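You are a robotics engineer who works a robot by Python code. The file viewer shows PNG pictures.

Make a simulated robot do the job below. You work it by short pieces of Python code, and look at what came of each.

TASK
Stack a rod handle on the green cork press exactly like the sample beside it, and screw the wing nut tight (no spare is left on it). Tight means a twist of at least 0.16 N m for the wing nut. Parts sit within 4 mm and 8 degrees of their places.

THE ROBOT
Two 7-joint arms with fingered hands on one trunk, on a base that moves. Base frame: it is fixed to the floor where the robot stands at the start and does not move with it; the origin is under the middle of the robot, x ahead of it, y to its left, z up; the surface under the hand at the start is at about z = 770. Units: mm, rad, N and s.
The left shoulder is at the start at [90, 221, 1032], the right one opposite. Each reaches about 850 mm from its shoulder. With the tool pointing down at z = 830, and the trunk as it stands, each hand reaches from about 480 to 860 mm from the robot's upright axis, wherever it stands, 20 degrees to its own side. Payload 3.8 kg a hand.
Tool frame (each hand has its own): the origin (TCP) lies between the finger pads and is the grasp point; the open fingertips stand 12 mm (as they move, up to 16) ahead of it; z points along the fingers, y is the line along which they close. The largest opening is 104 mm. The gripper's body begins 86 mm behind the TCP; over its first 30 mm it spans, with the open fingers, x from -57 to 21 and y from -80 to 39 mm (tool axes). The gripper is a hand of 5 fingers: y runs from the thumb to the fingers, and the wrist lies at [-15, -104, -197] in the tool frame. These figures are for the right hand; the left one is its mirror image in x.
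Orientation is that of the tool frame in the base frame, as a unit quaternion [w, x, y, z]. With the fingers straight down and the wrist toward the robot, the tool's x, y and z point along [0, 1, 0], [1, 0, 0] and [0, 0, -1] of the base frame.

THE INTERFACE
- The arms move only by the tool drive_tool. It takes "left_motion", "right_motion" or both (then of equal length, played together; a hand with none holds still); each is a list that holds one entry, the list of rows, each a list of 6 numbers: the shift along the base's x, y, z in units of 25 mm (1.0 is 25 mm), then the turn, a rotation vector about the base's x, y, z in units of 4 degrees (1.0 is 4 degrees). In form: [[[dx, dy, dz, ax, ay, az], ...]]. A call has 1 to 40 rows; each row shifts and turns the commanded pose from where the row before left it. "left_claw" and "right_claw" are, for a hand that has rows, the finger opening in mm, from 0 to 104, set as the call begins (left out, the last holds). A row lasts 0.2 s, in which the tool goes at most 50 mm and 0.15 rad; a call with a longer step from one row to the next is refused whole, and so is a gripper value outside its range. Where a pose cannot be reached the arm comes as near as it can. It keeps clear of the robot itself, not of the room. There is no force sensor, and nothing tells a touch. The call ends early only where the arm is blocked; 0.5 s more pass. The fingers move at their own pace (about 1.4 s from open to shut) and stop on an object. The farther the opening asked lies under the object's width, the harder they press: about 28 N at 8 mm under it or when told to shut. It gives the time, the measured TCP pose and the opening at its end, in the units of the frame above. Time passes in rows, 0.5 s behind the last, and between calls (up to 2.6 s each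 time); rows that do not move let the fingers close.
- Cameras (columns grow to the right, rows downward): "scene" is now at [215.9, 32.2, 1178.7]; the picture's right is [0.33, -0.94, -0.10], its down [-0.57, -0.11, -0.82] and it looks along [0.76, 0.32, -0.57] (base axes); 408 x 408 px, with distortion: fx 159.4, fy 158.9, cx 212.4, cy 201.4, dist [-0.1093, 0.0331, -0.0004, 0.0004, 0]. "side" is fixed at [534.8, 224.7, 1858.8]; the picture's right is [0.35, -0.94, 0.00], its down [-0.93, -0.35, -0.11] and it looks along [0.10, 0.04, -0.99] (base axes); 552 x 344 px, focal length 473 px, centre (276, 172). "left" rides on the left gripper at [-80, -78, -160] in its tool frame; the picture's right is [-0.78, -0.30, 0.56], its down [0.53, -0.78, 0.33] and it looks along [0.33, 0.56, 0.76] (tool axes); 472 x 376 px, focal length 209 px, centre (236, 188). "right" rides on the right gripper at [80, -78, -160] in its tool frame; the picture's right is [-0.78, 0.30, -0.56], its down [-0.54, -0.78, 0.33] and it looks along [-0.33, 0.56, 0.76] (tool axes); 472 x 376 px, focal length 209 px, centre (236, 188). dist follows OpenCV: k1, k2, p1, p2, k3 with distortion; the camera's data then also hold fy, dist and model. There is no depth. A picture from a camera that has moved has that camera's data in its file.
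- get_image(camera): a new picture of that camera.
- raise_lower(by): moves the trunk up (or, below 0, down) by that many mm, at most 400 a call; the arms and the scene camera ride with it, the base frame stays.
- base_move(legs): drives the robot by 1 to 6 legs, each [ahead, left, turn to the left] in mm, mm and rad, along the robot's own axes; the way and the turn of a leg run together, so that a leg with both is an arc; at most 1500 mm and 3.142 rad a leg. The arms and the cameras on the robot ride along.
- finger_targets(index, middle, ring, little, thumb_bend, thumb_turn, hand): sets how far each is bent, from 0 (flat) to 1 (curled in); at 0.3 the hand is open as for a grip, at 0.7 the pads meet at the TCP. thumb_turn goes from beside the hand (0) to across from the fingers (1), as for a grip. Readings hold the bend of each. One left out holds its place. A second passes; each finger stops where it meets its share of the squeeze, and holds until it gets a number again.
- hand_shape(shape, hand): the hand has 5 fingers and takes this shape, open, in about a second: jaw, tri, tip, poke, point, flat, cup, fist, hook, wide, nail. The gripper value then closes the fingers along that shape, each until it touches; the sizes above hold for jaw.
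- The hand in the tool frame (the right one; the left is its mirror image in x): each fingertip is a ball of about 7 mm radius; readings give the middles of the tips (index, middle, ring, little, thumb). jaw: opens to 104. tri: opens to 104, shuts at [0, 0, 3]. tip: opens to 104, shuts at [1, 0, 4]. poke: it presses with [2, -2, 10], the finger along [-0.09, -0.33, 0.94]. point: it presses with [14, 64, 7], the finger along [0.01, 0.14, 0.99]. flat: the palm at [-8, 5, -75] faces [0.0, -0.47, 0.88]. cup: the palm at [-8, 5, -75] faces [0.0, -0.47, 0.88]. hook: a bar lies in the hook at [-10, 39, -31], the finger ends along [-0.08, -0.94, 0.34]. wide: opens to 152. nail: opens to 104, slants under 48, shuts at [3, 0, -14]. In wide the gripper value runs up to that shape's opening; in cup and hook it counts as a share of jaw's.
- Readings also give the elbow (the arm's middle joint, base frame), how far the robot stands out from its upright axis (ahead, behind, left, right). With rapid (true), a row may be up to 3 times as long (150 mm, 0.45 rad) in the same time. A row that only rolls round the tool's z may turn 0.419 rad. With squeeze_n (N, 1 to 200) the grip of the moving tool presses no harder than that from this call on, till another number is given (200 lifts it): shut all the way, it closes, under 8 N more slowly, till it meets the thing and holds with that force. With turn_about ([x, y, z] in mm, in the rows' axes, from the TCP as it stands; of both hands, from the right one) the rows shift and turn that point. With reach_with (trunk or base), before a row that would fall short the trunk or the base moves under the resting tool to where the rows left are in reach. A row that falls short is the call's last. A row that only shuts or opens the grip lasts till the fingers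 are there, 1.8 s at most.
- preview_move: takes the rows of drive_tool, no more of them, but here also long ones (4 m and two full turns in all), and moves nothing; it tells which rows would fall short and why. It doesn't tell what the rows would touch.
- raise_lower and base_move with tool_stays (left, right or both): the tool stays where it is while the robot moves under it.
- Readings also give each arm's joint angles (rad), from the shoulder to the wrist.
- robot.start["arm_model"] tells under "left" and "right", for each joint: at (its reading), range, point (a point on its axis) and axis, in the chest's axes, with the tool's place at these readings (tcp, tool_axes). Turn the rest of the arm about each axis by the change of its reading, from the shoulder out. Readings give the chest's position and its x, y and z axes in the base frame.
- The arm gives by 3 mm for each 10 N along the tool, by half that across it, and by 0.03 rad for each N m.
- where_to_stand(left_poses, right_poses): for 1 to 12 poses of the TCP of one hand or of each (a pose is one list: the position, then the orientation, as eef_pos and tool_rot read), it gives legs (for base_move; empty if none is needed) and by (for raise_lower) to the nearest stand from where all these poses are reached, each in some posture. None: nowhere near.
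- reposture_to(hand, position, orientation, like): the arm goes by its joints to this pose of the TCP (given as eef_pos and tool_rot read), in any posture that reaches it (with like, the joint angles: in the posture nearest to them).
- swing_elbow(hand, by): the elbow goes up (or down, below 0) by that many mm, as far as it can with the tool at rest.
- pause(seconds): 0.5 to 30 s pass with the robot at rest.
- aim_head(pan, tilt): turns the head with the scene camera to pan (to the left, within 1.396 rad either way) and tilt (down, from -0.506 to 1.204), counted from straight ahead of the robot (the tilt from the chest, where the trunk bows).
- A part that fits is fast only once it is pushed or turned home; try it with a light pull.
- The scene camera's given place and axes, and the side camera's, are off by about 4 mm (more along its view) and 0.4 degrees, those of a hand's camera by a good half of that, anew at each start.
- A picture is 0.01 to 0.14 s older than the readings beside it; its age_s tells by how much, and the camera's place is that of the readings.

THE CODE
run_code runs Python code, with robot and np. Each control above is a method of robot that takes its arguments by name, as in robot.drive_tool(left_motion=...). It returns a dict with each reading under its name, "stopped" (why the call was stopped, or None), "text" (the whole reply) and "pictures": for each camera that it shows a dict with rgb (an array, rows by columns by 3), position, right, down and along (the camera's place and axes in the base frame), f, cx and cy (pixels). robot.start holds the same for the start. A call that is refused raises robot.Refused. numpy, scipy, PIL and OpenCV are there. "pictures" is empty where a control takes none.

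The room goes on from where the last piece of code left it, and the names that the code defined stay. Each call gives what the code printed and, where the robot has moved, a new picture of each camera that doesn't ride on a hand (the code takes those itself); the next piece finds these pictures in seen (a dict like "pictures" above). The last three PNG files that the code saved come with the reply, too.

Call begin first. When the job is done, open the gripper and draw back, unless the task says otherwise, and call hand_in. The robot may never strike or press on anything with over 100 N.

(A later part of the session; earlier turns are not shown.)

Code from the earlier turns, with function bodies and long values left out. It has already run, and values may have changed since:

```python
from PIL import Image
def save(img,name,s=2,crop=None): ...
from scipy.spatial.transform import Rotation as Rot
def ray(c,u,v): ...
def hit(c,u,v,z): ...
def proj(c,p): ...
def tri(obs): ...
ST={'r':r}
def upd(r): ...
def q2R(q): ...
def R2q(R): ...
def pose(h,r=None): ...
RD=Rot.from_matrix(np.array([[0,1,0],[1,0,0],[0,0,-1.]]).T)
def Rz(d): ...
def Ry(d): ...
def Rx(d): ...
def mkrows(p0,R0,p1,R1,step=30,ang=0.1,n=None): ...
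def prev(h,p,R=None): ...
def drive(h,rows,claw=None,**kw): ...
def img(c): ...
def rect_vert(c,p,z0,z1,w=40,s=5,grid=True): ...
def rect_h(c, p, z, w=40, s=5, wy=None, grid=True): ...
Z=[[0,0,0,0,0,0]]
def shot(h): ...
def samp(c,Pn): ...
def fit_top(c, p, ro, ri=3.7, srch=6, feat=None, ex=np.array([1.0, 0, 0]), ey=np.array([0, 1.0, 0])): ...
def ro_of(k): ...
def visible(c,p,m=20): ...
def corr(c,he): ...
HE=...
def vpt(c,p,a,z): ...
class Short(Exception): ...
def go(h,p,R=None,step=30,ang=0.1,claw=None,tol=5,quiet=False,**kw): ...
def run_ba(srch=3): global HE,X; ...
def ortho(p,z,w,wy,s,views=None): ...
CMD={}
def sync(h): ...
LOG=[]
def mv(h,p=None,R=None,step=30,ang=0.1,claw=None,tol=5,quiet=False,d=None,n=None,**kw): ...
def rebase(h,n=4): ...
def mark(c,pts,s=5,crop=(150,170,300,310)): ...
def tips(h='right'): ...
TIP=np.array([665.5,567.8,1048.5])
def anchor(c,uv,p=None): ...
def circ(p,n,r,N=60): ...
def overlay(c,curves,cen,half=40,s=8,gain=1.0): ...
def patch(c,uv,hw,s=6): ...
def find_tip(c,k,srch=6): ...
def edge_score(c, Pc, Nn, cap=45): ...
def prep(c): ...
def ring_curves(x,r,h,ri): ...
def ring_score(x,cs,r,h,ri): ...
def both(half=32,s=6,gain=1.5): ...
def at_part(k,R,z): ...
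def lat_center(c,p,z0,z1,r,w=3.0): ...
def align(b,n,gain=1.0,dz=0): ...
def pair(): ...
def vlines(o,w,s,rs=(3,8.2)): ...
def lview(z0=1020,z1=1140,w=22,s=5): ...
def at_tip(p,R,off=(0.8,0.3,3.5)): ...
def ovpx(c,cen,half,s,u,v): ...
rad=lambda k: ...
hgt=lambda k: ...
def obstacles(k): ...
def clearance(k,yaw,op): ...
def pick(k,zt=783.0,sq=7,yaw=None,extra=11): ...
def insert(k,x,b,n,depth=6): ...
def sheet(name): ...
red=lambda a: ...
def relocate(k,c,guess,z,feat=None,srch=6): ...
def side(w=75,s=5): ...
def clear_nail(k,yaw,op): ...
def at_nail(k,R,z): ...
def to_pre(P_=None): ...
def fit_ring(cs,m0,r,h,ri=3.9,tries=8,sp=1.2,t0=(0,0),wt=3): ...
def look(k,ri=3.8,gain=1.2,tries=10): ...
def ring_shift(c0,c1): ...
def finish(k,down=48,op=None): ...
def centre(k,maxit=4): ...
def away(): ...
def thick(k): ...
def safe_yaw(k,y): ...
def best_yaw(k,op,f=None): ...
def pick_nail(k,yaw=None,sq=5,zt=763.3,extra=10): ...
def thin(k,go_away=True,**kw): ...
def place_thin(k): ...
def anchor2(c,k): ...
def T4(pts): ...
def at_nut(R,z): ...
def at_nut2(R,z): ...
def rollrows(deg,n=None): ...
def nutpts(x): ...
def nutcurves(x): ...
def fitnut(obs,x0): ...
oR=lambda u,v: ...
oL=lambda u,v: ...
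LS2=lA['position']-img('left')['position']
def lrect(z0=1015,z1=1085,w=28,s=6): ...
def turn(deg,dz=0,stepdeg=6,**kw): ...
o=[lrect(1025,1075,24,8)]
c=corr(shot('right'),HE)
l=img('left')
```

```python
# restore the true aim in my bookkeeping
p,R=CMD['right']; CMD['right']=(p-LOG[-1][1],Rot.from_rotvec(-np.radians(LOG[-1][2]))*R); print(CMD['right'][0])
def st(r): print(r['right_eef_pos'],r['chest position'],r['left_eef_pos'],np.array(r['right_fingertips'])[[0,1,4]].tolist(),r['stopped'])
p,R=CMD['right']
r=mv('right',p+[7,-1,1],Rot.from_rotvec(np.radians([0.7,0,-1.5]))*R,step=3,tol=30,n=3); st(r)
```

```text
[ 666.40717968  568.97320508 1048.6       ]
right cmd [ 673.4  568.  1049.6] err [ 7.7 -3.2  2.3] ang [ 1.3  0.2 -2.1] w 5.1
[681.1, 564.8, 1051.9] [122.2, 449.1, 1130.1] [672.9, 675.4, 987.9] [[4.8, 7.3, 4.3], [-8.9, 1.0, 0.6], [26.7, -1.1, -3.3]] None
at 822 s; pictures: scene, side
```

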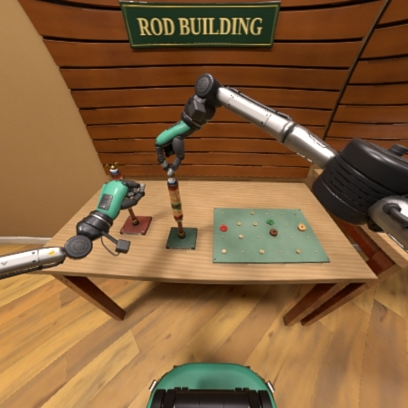

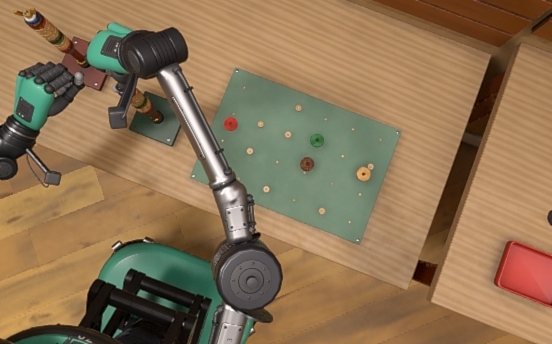

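```python
o=[]
for yw,pp in ((65,[672,568.3,1050]),(35,[668,568.5,1050])):
    r=mv('right',pp,Rz(yw)*RD,ang=0.07,tol=30); st(r)
    c=corr(shot('right'),HE); l=img('left')
    o.append(np.hstack([overlay(c,[],TIP,36,7,1.3),overlay(l,[],TIP,36,7,1.5)]))
Image.fromarray(np.vstack(o)).save('a.png')
```

```text
right cmd [ 672.   568.3 1050. ] err [ 4.8 -5.1  2.1] ang [ 0.7 -0.  -0.7] w 5.1
[676.8, 563.2, 1052.1] [121.5, 448.1, 1129.3] [671.0, 673.0, 988.6] [[7.3, 10.1, 5.4], [-8.9, 1.0, 0.6], [22.5, -4.6, -0.4]] None
right cmd [ 668.   568.5 1050. ] err [ 0.7 -3.9  2.7] ang [ 0.2 -0.1 -0.3] w 5.6
[668.7, 564.6, 1052.7] [119.6, 449.3, 1130.0] [669.3, 673.6, 988.7] [[8.6, 8.2, 3.7], [-8.9, 1.0, 0.6], [13.0, -8.6, 0.7]] None
at 825 s; pictures: scene, side, a.png
```

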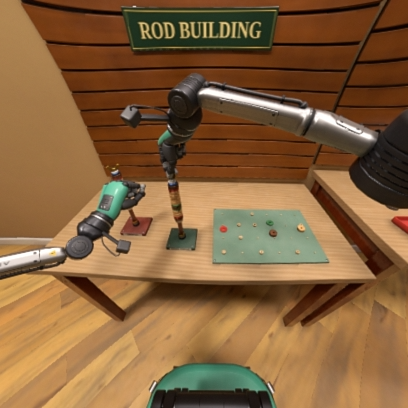

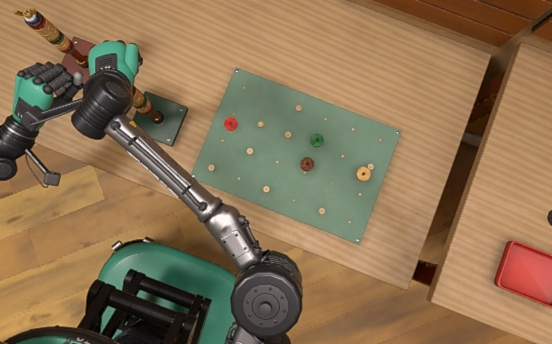

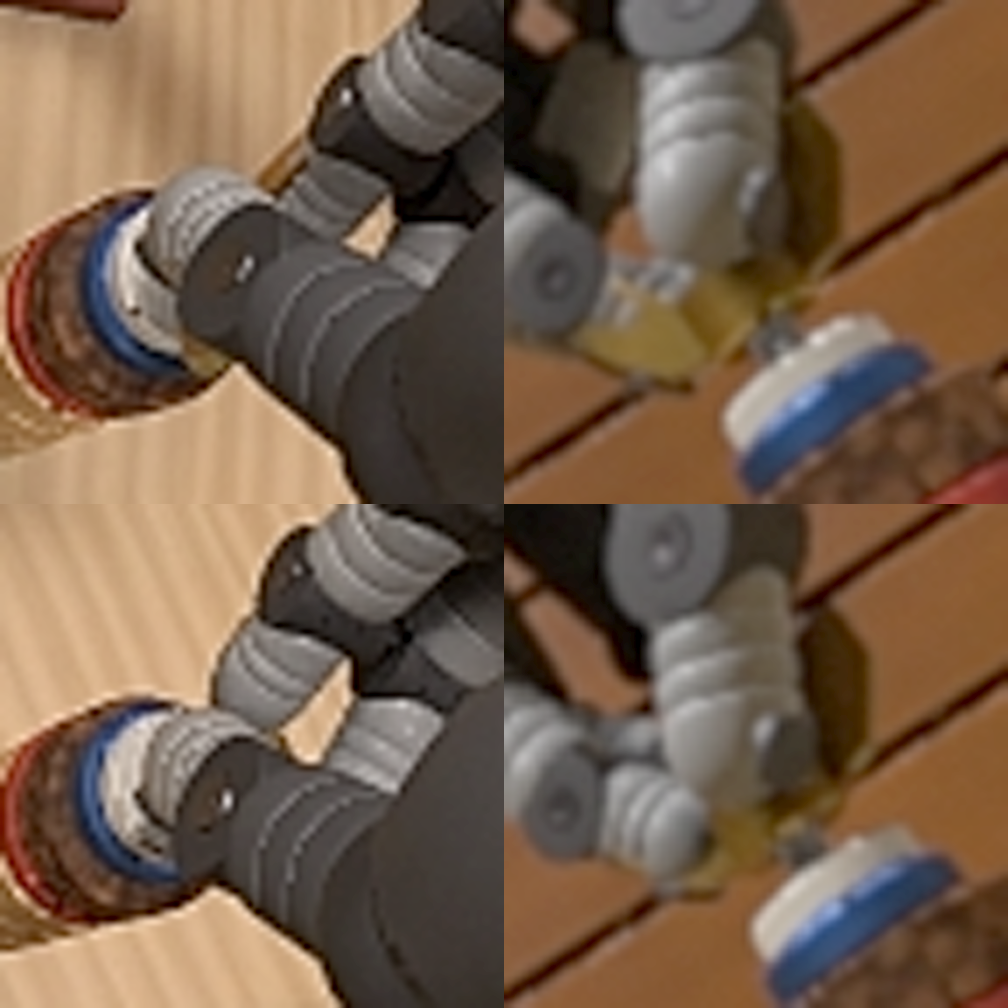

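```python
Image.fromarray(np.hstack([lrect(1020,1085,30,10)])).save('a.png'); print(ST['r']['right_bend'])
s=img('scene'); save(s,'b.png',12,(150,150,200,200))
```

```text
[0.68, 0.72, 1.0, 1.0, 0.67, 0.96]
at 825 s; pictures: a.png, b.png
```

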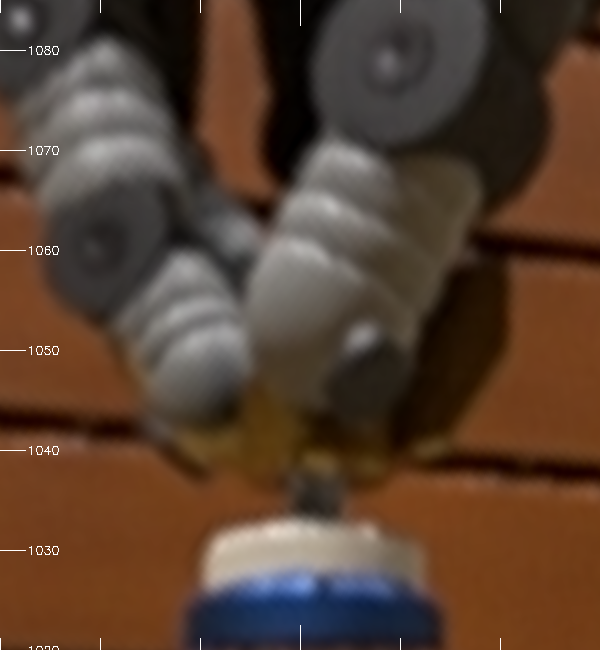

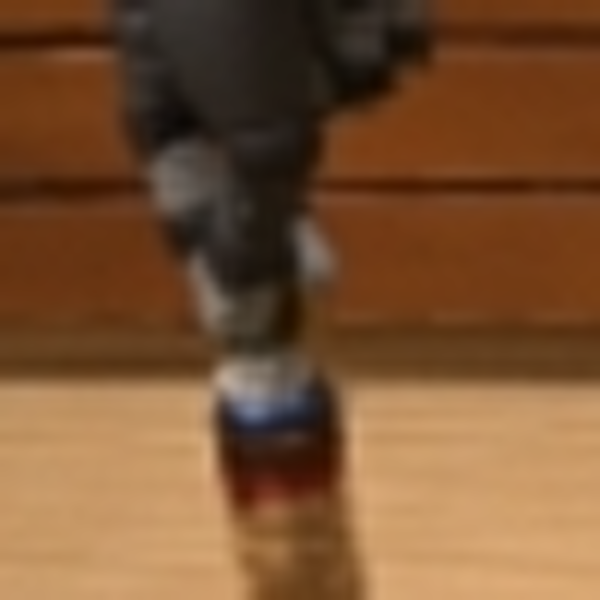

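```python
mv('right',d=[-0.5,-1.5,1.5],step=1)
r=drive('right',Z,48,squeeze_n=10); r=drive('right',Z*2); st(r)
o=[lrect(1020,1085,30,8)]
r=mv('right',d=[0,0,12],step=3); st(r)
r=mv('right',d=[0,0,35],step=8); st(r)
l=img('left'); cA,lA=None,None
o.append(lrect(1020,1085,30,8))
Image.fromarray(np.hstack(o)).save('a.png')
c=corr(shot('right'),HE); Image.fromarray(overlay(c,[],TIP,25,12,1.2)).save('b.png')
```

```text
right cmd [ 667.5  567.  1051.5] err [ 1.6 -4.1  1.8] ang [ 0.3 -0.2 -0.4] w 5.6
[667.2, 565.3, 1052.3] [118.4, 449.5, 1129.3] [670.3, 674.2, 989.9] [[9.3, 31.5, 4.0], [-8.9, 31.3, 4.1], [-0.7, -33.5, 2.7]] None
right cmd [ 667.5  567.  1063.5] err [-1.6 -1.3 -0.5] ang [ 0.1 -0.3  0.1] w 49.5
[665.9, 565.7, 1063.0] [118.4, 449.6, 1129.4] [670.3, 674.3, 989.8] [[9.3, 31.5, 4.0], [-8.9, 31.3, 4.1], [-0.7, -33.5, 2.7]] None
right cmd [ 667.5  567.  1098.5] err [-0.8 -1.7  0.5] ang [ 0.2 -0.2  0.1] w 49.5
[666.7, 565.3, 1099.0] [117.3, 450.1, 1132.7] [670.3, 674.3, 989.9] [[9.3, 31.5, 4.0], [-8.9, 31.3, 4.1], [-0.7, -33.5, 2.7]] None
at 830 s; pictures: scene, side, a.png, b.png
```

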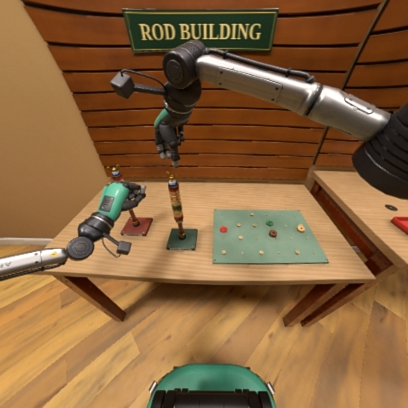

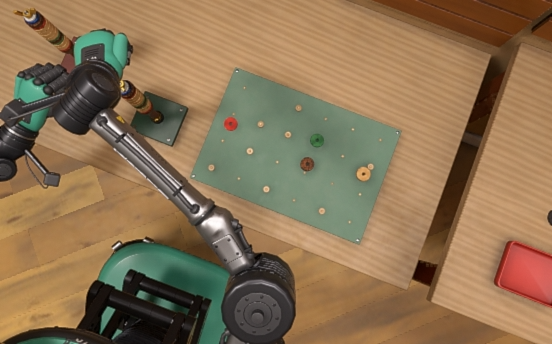

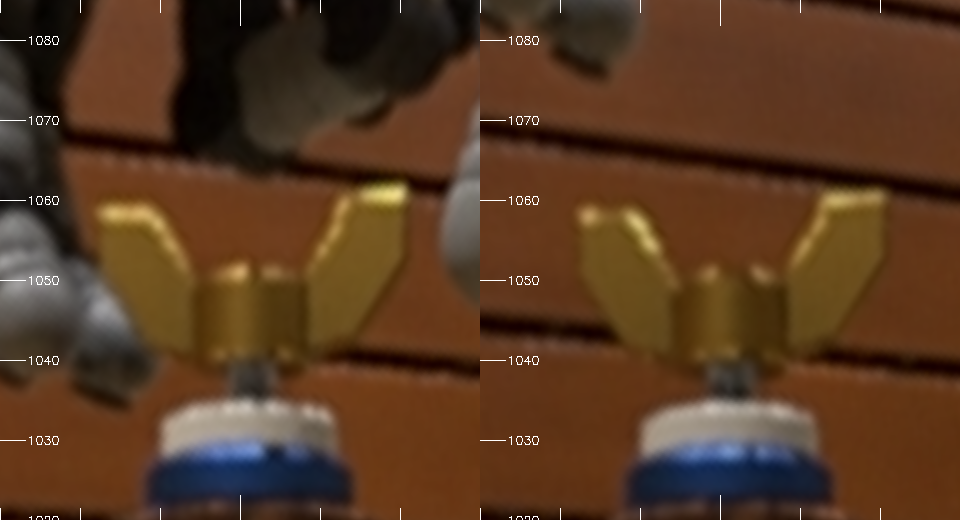

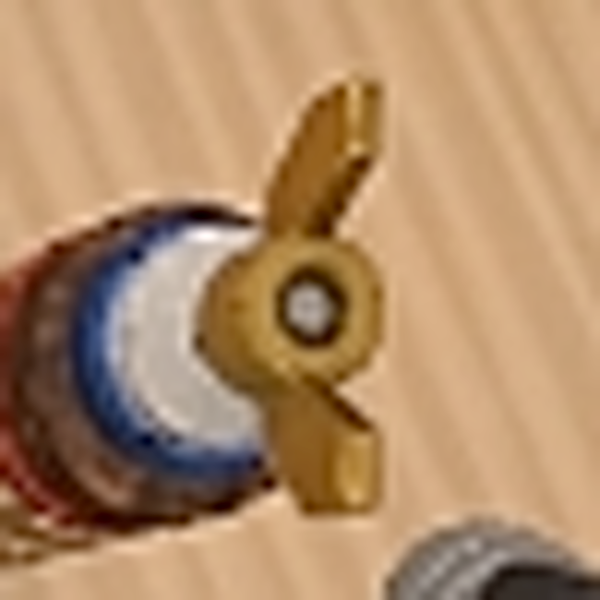

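```python
A=hit(c,*ovpx(c,TIP,25,12,357,115),1058.5); B=hit(c,*ovpx(c,TIP,25,12,352,478),1058.5); H=hit(c,*ovpx(c,TIP,25,12,310,305),1048.5)
print(A,B,H,np.degrees(np.arctan2(*(A-B)[[1,0]])))
mv('right',d=[0,0,25],quiet=True)
r=upd(robot.hand_shape(shape='poke',hand='right')); print(r['right_fingertips'],r['right_width'])
RF=Rz(40)*RD
mv('right',[665,568,1110],RF); mv('right',d=[0,0,-10]); mv('right',d=[0,0,-8])
print(rebase('right',5))
Image.fromarray(lrect(1020,1160,70,5)).save('a.png')
```

```text
[ 673.16565323  580.80235455 1058.5       ] [ 656.44826596  553.56554964 1058.5       ] [ 665.51113073  567.36862817 1048.5       ] 58.45925872718207
[[-0.4, 13.2, 5.8], [-8.9, -2.6, -42.1], [-25.3, -7.3, -53.7], [-38.2, -8.6, -56.1], [37.4, 39.8, -30.9]] 0.0
right cmd [ 665.  568. 1110.] err [ 0.  -2.7  0.7] ang [-0.  -0.1  0.2] w 0.0
right cmd [ 665.  568. 1100.] err [-1.2 -2.3 -0.2] ang [ 0.1 -0.2  0. ] w 0.0
right cmd [ 665.  568. 1092.] err [-0.2 -1.6 -0.3] ang [ 0.1 -0.   0. ] w 0.0
[-0.8  -2.2   0.12]
at 835 s; pictures: scene, side, a.png
```

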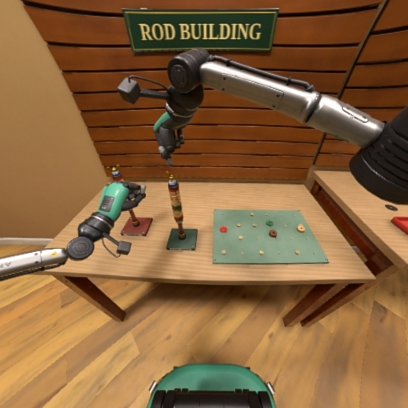

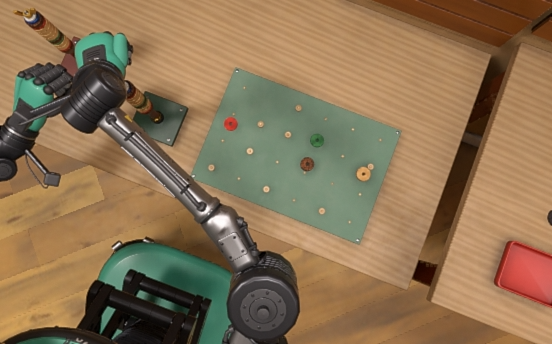

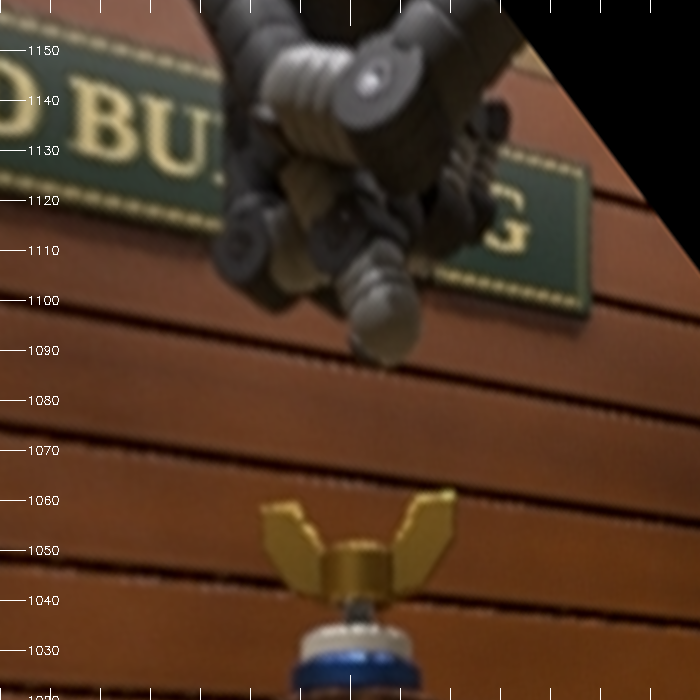

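```python
r=drive('right',Z*2); print(r['right_fingertips'],r['right_bend'])
c=corr(shot('right'),HE); l=dict(img('left')); l['position']=l['position']+LS2
Image.fromarray(np.hstack([overlay(c,tips(),CMD['right'][0],40,8,1.2),overlay(l,tips(),CMD['right'][0],40,8,1.4)])).save('a.png')
```

```text
[[2.9, -6.0, -0.9], [-9.7, -3.8, -46.8], [-25.3, -6.6, -55.3], [-37.3, -9.8, -61.4], [15.8, 5.3, -38.4]] [0.73, 0.93, 0.95, 0.96, 1.0, 0.86]
at 836 s; pictures: scene, side, a.png
```

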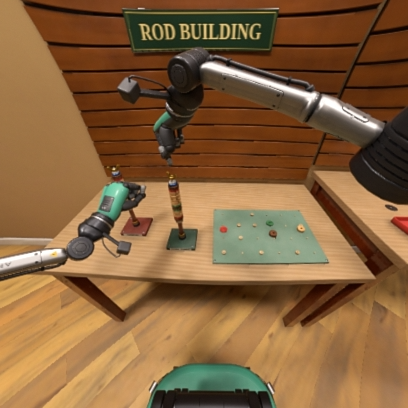

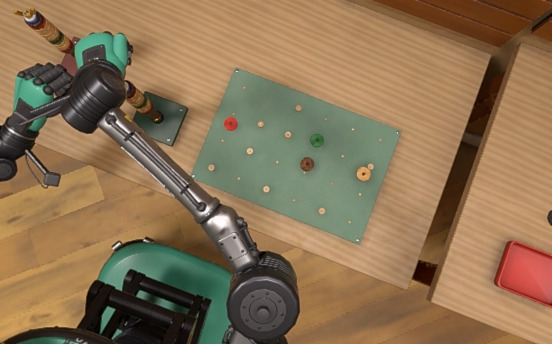

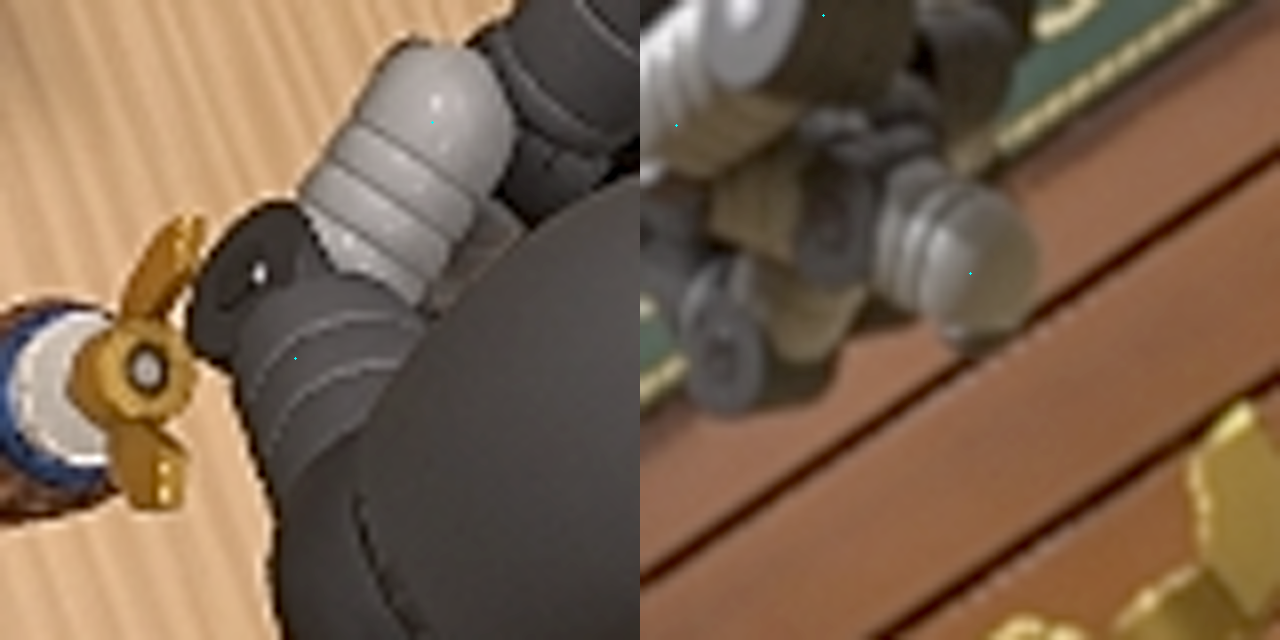

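```python
mv('right',d=[0,0,30],quiet=True)
upd(robot.hand_shape(shape='tip',hand='right')); r=drive('right',Z,104); r=drive('right',Z*3); print(r['right_fingertips'],r['right_bend'])
RF=Rz(60)*RD; FT=np.array(r['right_fingertips'][0])
AX=np.array([664.3,567.9])
def fpos(az,z,rho=16.5): return np.r_[AX+rho*np.array([np.cos(np.radians(az)),np.sin(np.radians(az))]),z]-RF.apply(FT)
mv('right',fpos(115,1100),RF); mv('right',fpos(115,1085),RF); mv('right',fpos(115,1072),RF)
print(rebase('right',3))
c=corr(shot('right'),HE); 
Image.fromarray(np.hstack([overlay(c,tips(),TIP+[0,0,10],35,8,1.2),lrect(1020,1100,45,7)[:560]])).save('a.png')
```

```text
[[-0.6, 55.3, 3.3], [-9.7, -3.8, -46.8], [-25.3, -6.6, -55.3], [-36.1, -7.9, -61.1], [0.2, -58.9, 1.7]] [0.32, 0.93, 0.95, 0.96, 0.34, 0.97]
right cmd [ 629.2  535.3 1103.3] err [-0.6  1.2  0.5] ang [ 0.  -0.4 -0.1] w 95.1
right cmd [ 629.2  535.3 1088.3] err [-0.8  0.7 -1.5] ang [ 0.1 -0.3 -0.1] w 95.1
right cmd [ 629.2  535.3 1075.3] err [-0.4 -0.5  1. ] ang [-0.  -0.1 -0.1] w 95.1
[-0.55718344  0.50379301  0.        ]
at 844 s; pictures: scene, side, a.png
```

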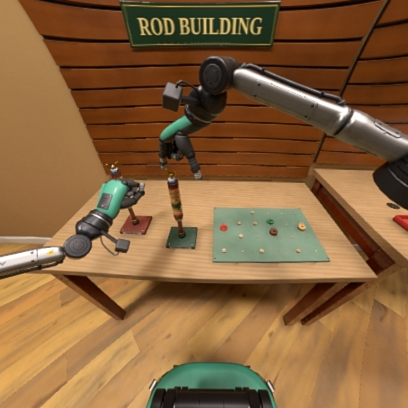

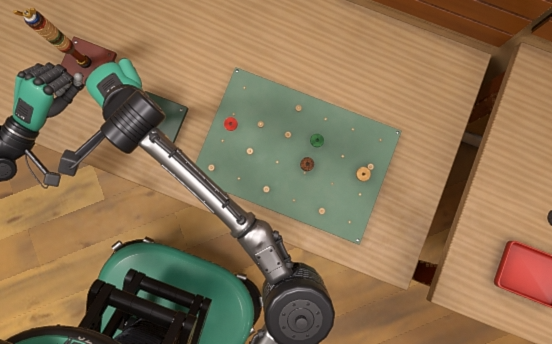

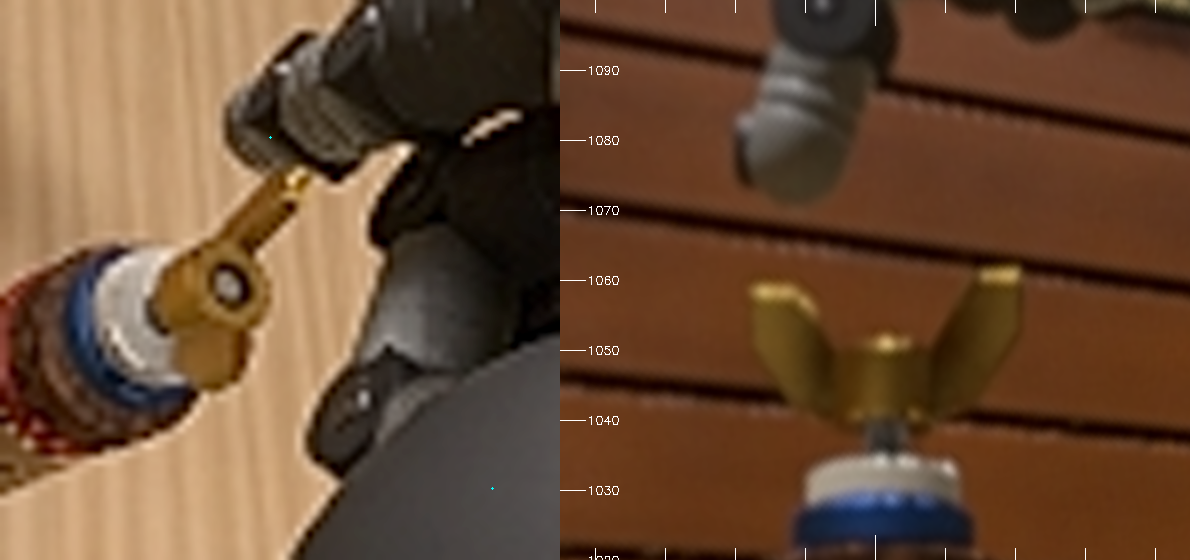

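```python
SP=dict(az=115.,z=1052.5)
mv('right',fpos(115,1052.5),RF,step=4)
def spin(deg,dz=0,stepdeg=15,rho=16.5):
    n=int(np.ceil(abs(deg)/stepdeg)); p,R=CMD['right']; rows=[]
    for i in range(1,n+1):
        q=fpos(SP['az']-deg*i/n,SP['z']+dz*i/n,rho); rows.append([float(v) for v in np.r_[(q-p)/25,0,0,0]]); p=q
    r=drive('right',rows); CMD['right']=(p,R); SP['az']-=deg; SP['z']+=dz
    p1,R1=pose('right'); LOG.append(('right',p1-p,np.degrees((R1*R.inv()).as_rotvec())))
    ft=np.array(r['right_fingertips'][0]); a=np.radians(SP['az']); t=np.array([np.sin(a),-np.cos(a),0])
    print('az',round(SP['az']),'z',round(SP['z'],1),'arm err',(p1-p).round(1),'lag arm',round(-(p1-p)@t,1),'finger',(ft-FT).round(1),'lag finger',round(-R.apply(ft-FT)@t,1))
    return r
def nview(s=6):
    c=corr(shot('right'),HE)
    return np.vstack([rect_h(c,AX,SP['z']+6,28,s,grid=False),lrect(1022,1070,28,s)])
o=[nview()]
spin(30,stepdeg=6); o.append(nview())
spin(15,stepdeg=5); o.append(nview())
Image.fromarray(np.hstack(o)).save('a.png')
```

```text
right cmd [ 629.2  535.3 1055.8] err [0.4 0.1 0.2] ang [-0.1  0.3  0.2] w 95.1
az 85 z 1052.5 arm err [ 0.8 -0.6  0.1] lag arm -0.9 finger [0.6 0.3 0.1] lag finger 0.4
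az 70 z 1052.5 arm err [-1.5 -0.1  0.1] lag arm 1.3 finger [ 1.3  3.4 -1.7] lag finger 0.7
at 851 s; pictures: scene, side, a.png
```

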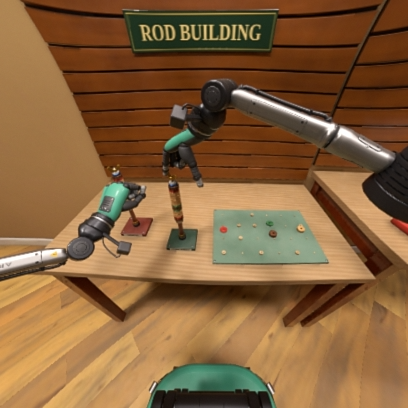

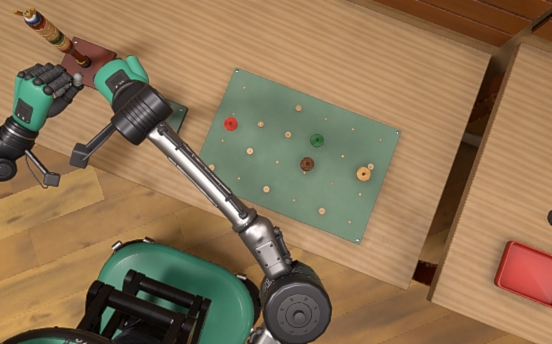

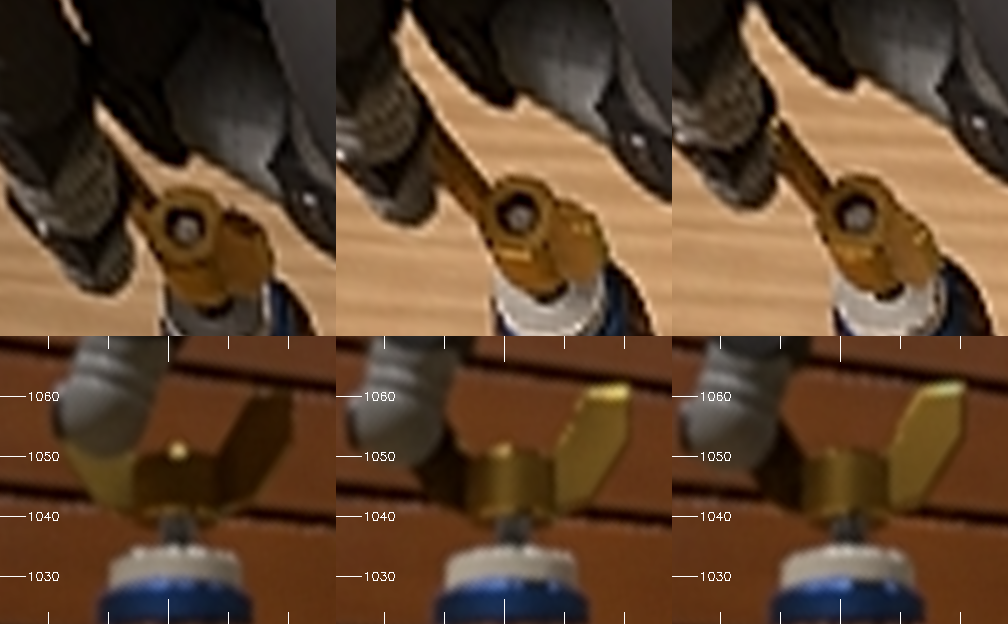

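```python
o=[]
for i in range(3):
    spin(12,stepdeg=4,rho=15); o.append(nview())
Image.fromarray(np.hstack(o)).save('a.png')
```

```text
az 58 z 1052.5 arm err [-0.2  0.4 -0.7] lag arm 0.3 finger [ 0.7  3.2 -1.9] lag finger 0.8
az 46 z 1052.5 arm err [-0.6  0.3  0.9] lag arm 0.6 finger [ 0.5 -3.   0.9] lag finger -0.2
az 34 z 1052.5 arm err [0.6 1.5 0.8] lag arm 0.9 finger [ 1.2 -5.   0.8] lag finger -1.1
at 858 s; pictures: scene, side, a.png
```

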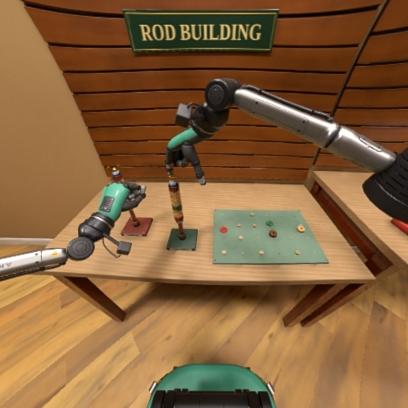

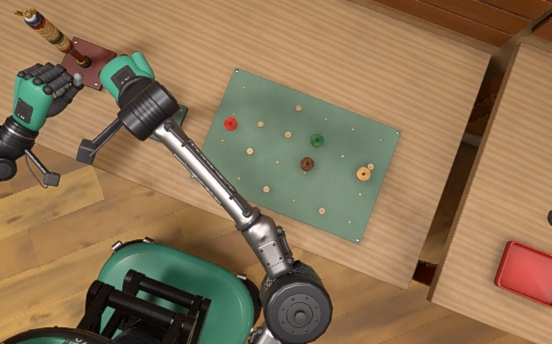

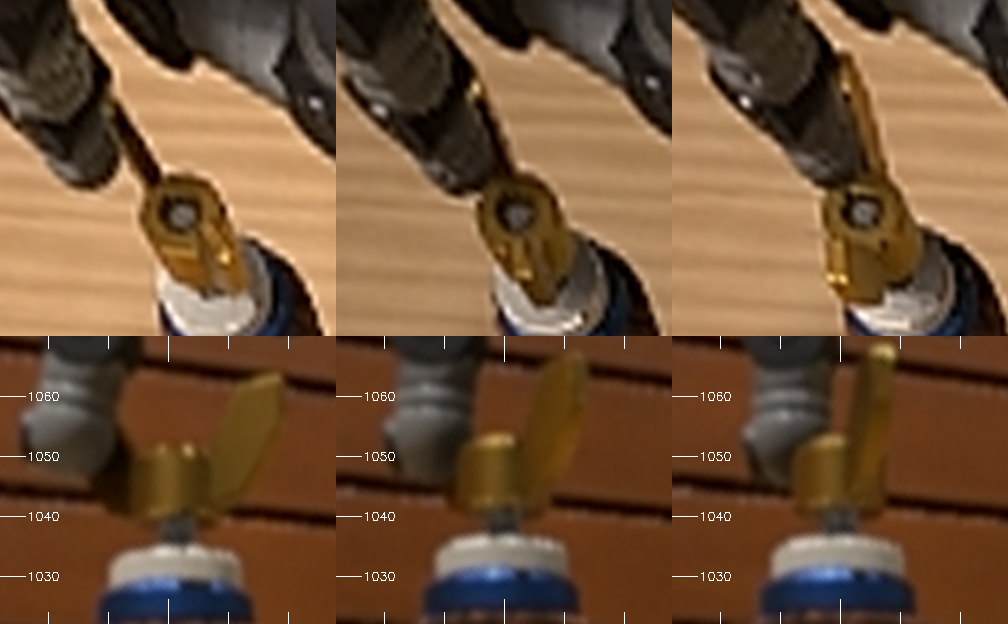

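```python
o=[]
for i in range(4):
    spin(60,stepdeg=10,rho=15.5); o.append(nview(6))
Image.fromarray(np.hstack(o)).save('a.png')
```

```text
az -26 z 1052.5 arm err [ 0.4 -0.   0.7] lag arm 0.2 finger [ 0.1 -6.3  2.4] lag finger -6.3
az -86 z 1052.5 arm err [ 0.2 -1.3  0.4] lag arm 0.1 finger [  2.3 -11.    1.6] lag finger -8.1
az -146 z 1052.5 arm err [ 1.1 -0.3  0.4] lag arm 0.9 finger [ 0.8 -6.7  1.6] lag finger 2.2
az -206 z 1052.5 arm err [ 0.3 -1.4 -0.7] lag arm 1.1 finger [ 0.  -7.7  2. ] lag finger 7.7
at 872 s; pictures: scene, side, a.png
```

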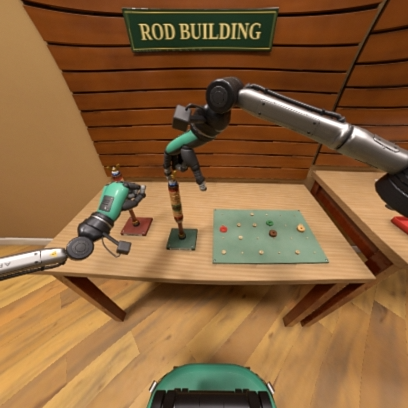

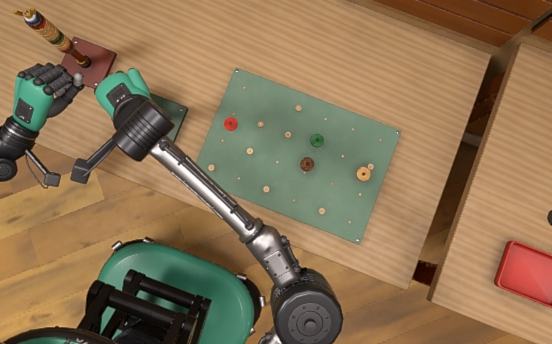

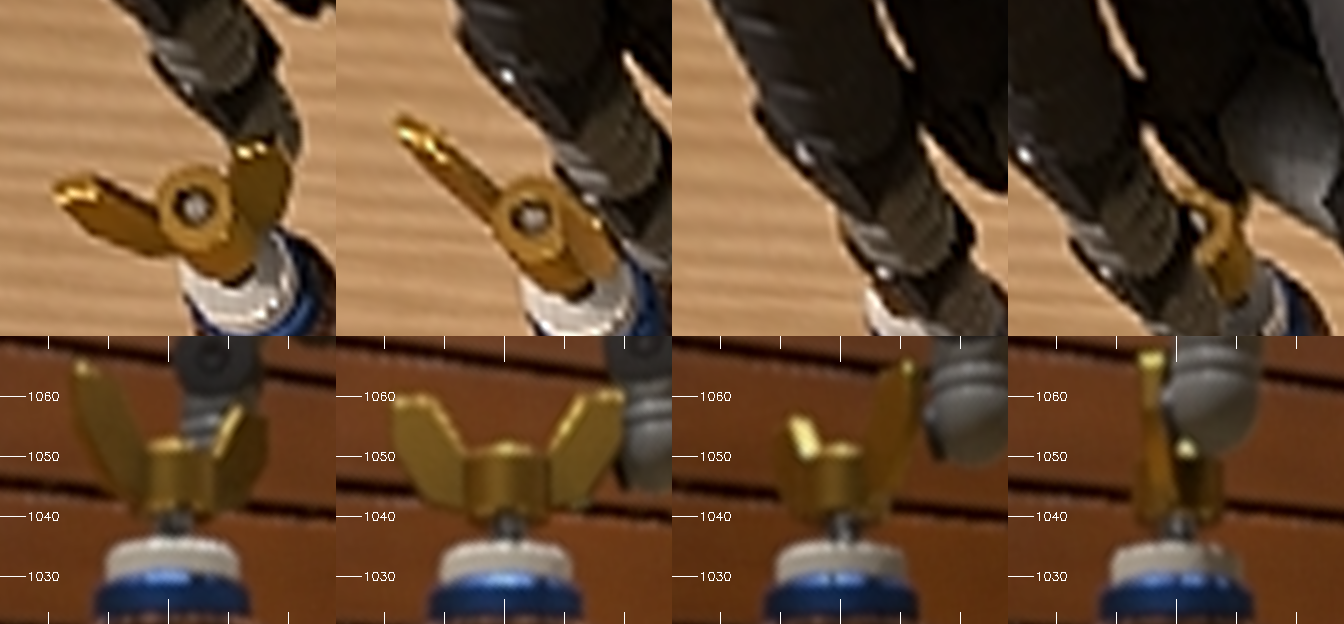

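```python
print(ST['r']['right_fingertips'],ST['r']['right_bend'],ST['r']['right_width'])
FT=np.array([-0.2,49.,5.])
o=[]
for i in range(4):
    spin(90,stepdeg=10,rho=15.5,dz=-0.3); o.append(nview(6))
Image.fromarray(np.hstack(o)).save('a.png')
```

```text
[[-0.6, 47.6, 5.3], [-9.7, -3.8, -46.8], [-25.3, -6.6, -55.3], [-36.1, -7.9, -61.1], [0.2, -58.9, 1.7]] [0.37, 0.93, 0.95, 0.96, 0.34, 0.97] 91.8
az -296 z 1052.2 arm err [0.1 1.1 0.7] lag arm 0.4 finger [1.2 0.2 0.5] lag finger 1.2
az -386 z 1051.9 arm err [2.9 0.2 2.3] lag arm 1.5 finger [-0.5  3.2 -1.3] lag finger 3.2
az -476 z 1051.6 arm err [ 0.5 -0.7  1.1] lag arm 0.7 finger [ 0.7 -1.5 -0.2] lag finger -0.8
az -566 z 1051.3 arm err [-0.4 -0.5  1.2] lag arm 0.6 finger [ 0.7 -1.5 -0.2] lag finger 1.4
at 888 s; pictures: scene, side, a.png
```

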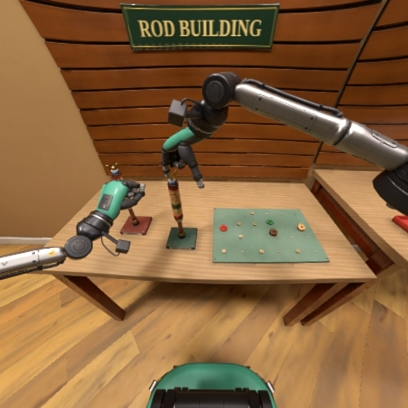

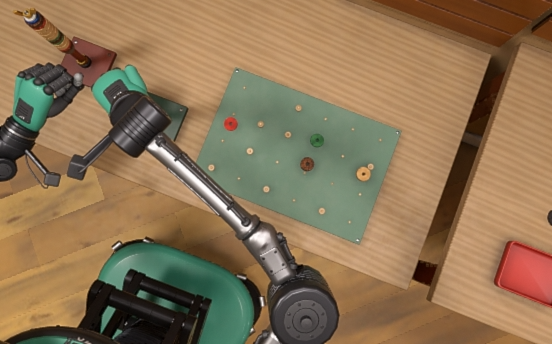

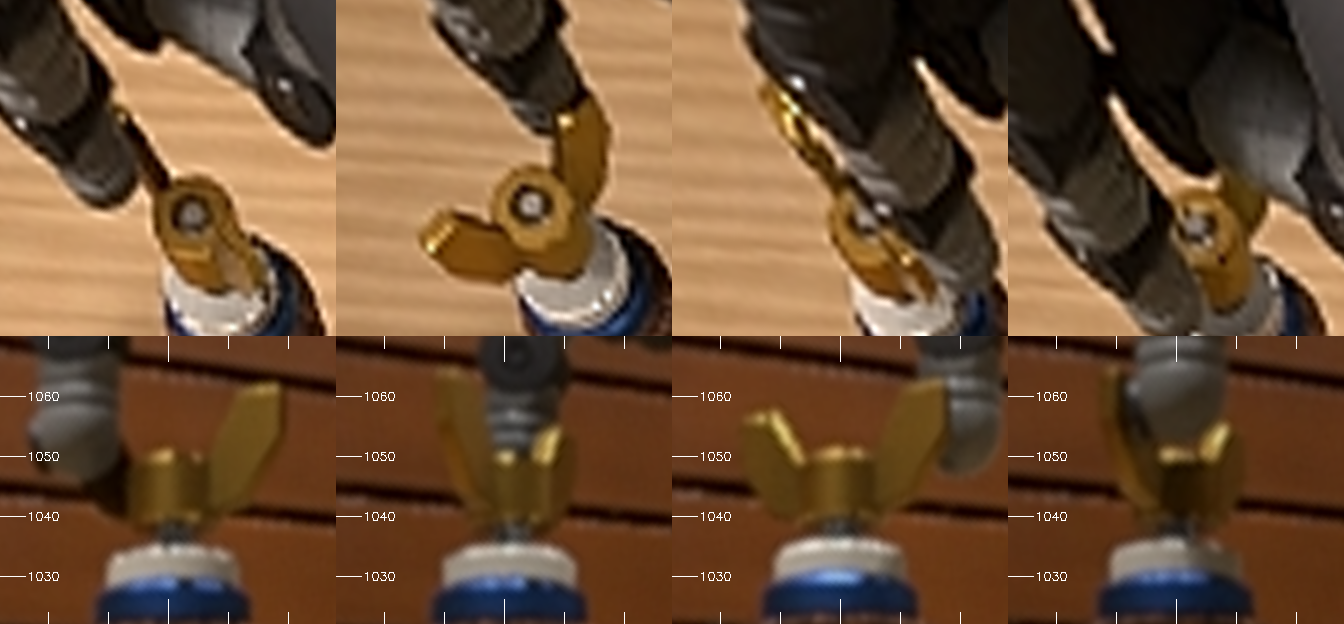

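```python
mv('left',d=[-10,5,42],step=15)
def gapview(s=10,z0=1018,z1=1062,w=22):
    return lrect(z0,z1,w,s)
def lag():
    r=ST['r']; a=np.radians(SP['az']); t=np.array([np.sin(a),-np.cos(a),0])
    return -(LOG[-1][1]+RF.apply(np.array(r['right_fingertips'][0])-FT))@t
o=[]
spin(90,stepdeg=10,rho=15.5,dz=-0.3); o.append(gapview())
for i in range(8):
    spin(90,stepdeg=10,rho=15.5,dz=-0.25)
    if i%4==3: o.append(gapview())
    if lag()>7: print('resistance'); o.append(gapview()); break
Image.fromarray(np.hstack(o)).save('a.png')
```

```text
left cmd [ 660.4  681.2 1030.9] err [-1.6 -0.5  2.4] ang [0. 0. 0.] w 96.1
az -656 z 1051.0 arm err [-0.   0.8  1. ] lag arm 0.4 finger [-0.3 10.3 -3.1] lag finger -1.0
az -746 z 1050.8 arm err [0.4 0.6 2.4] lag arm 0.8 finger [-0.3 10.3 -3.1] lag finger 10.3
resistance
at 897 s; pictures: scene, side, a.png
```

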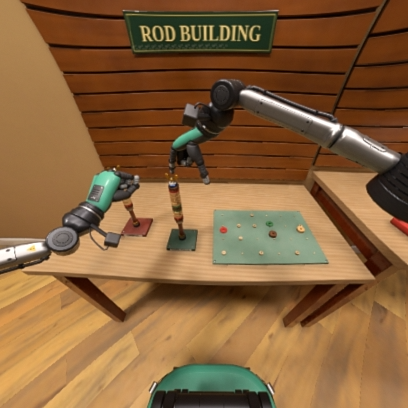

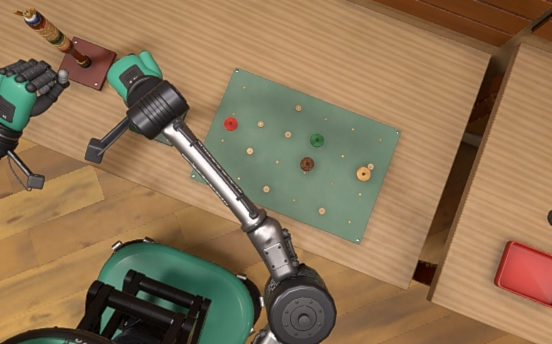

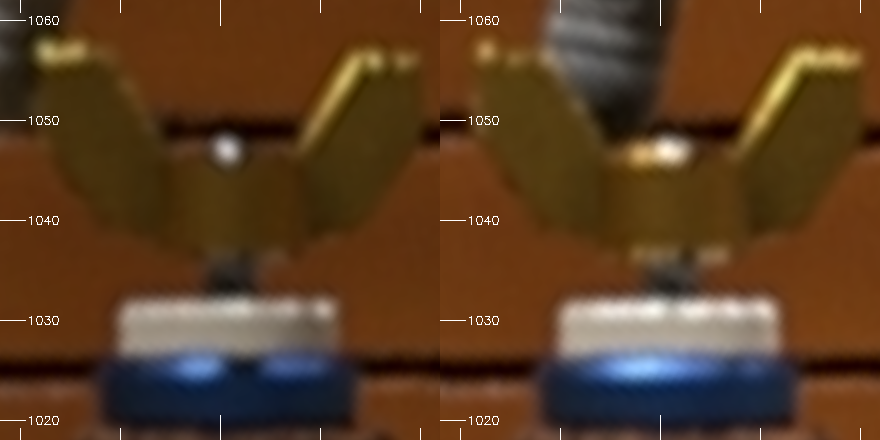

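```python
mv('right',d=[0,0,22],step=6)
r=drive('right',Z,88,squeeze_n=200); r=drive('right',Z*3); print(r['right_fingertips'],r['right_width'])
FT=np.array(r['right_fingertips'][0])
mv('right',fpos(125,1075),RF)
c=corr(shot('right'),HE); Image.fromarray(rect_h(c,AX,1056,28,10)).save('a.png'); print(ST['r']['right_fingertips'][0])
```

```text
right cmd [ 653.6  518.8 1077.8] err [-0.7 -0.7  3.5] ang [0.2 0.2 0.3] w 91.7
[[-0.2, 51.4, 4.1], [-9.7, -3.8, -46.8], [-26.1, -7.1, -56.4], [-35.8, -7.2, -62.7], [-0.1, -52.6, 2.5]] 87.2
right cmd [ 629.   537.  1079.1] err [-0.5 -1.2  2.9] ang [0.2 0.2 0.3] w 87.2
[-0.2, 51.4, 4.1]
at 902 s; pictures: scene, side, a.png
```

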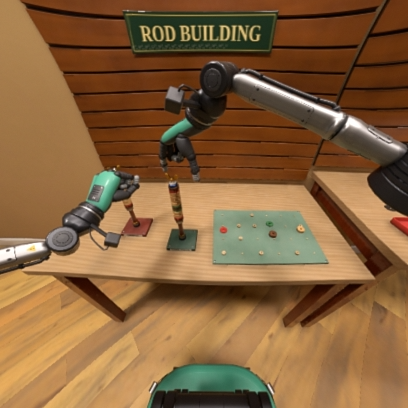

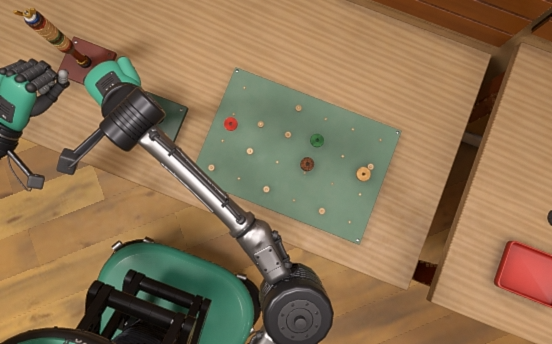

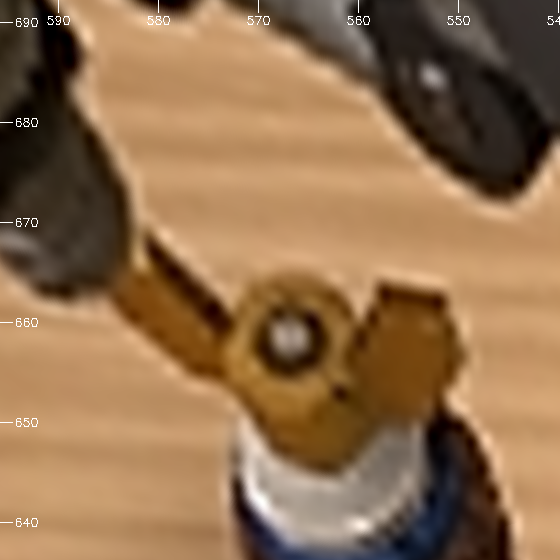

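```python
print(rebase('right',2))
SP.update(az=127.,z=1049.8)
mv('right',fpos(127,1049.8),RF,step=5)
FT0=FT.copy()
def spin2(deg,chunk=45,rho=15.3,pitch=1.0,lim=6,verbose=False):
    global FT
    import io,contextlib
    out=[]
    for i in range(int(round(deg/chunk))):
        with contextlib.redirect_stdout(io.StringIO()): r=spin(chunk,stepdeg=9,rho=rho,dz=-pitch*chunk/360)
        ft=np.array(r['right_fingertips'][0]); lg=lag(); a=np.radians(SP['az']); t=np.array([np.sin(a),-np.cos(a),0])
        arm=-(LOG[-1][1]@t); out.append((round(SP['az']%360),round(ft[1]-FT0[1],1),round(lg,1),round(arm,1)))
        FT=0.3*FT+0.7*ft
        if lg>lim or arm>3.5 or r.get('stopped') or abs(ft[1]-FT0[1])>14: print('resistance'); break
        if i%4==3: rebase('right',6)
    print([tuple(float(v) for v in x) for x in out],'z',round(SP['z'],1),'err',LOG[-1][1].round(1))
o=[]
spin2(180); o.append(gapview())
spin2(180); o.append(gapview())
Image.fromarray(np.hstack(o)).save('a.png')
```

```text
[-0.56044318 -0.93615271  3.225     ]
right cmd [ 628.5  536.7 1053.9] err [ 0.8 -0.2 -2.6] ang [-0.5  0.  -0.1] w 87.2
[(82.0, -1.3, 1.8, 0.5), (37.0, 2.2, 1.9, 1.4), (352.0, -0.3, -0.6, 0.9), (307.0, -0.5, 1.9, 1.9)] z 1049.3 err [ 1.2  0.7 -0.1]
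resistance
[(262.0, -1.0, 1.5, 2.9), (217.0, -2.4, 3.9, 4.2)] z 1049.0 err [ 2.3 -3.5 -0. ]
at 913 s; pictures: scene, side, a.png
```

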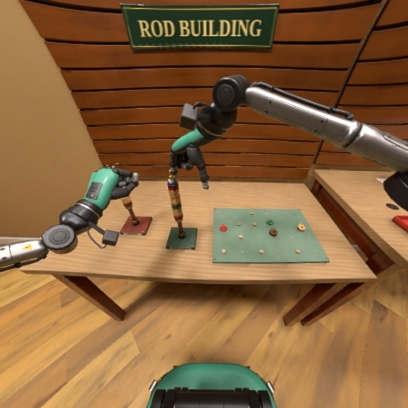

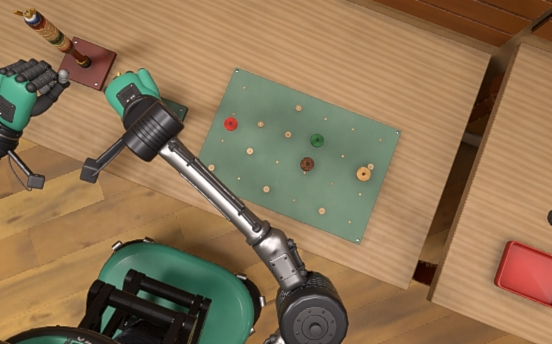

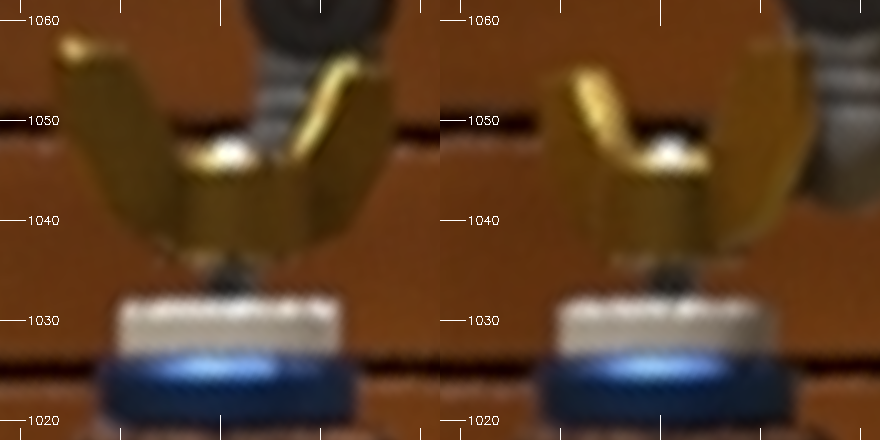

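```python
o=[nview()]
for d_ in (-10,-10,-10):
    spin(d_,stepdeg=5,rho=15.3); o.append(nview())
Image.fromarray(np.hstack(o)).save('a.png')
```

```text
az -133 z 1049.0 arm err [-0.3 -1.9  1.2] lag arm 1.1 finger [-0.1  0.8 -0.3] lag finger -0.1
az -123 z 1049.0 arm err [-0.3 -0.6  1.3] lag arm 0.1 finger [ 0.8  2.3 -1.6] lag finger -0.9
az -113 z 1049.0 arm err [ 1.6 -1.7 -0.8] lag arm 2.1 finger [-1.2  2.1 -0.2] lag finger 1.4
at 916 s; pictures: scene, side, a.png
```

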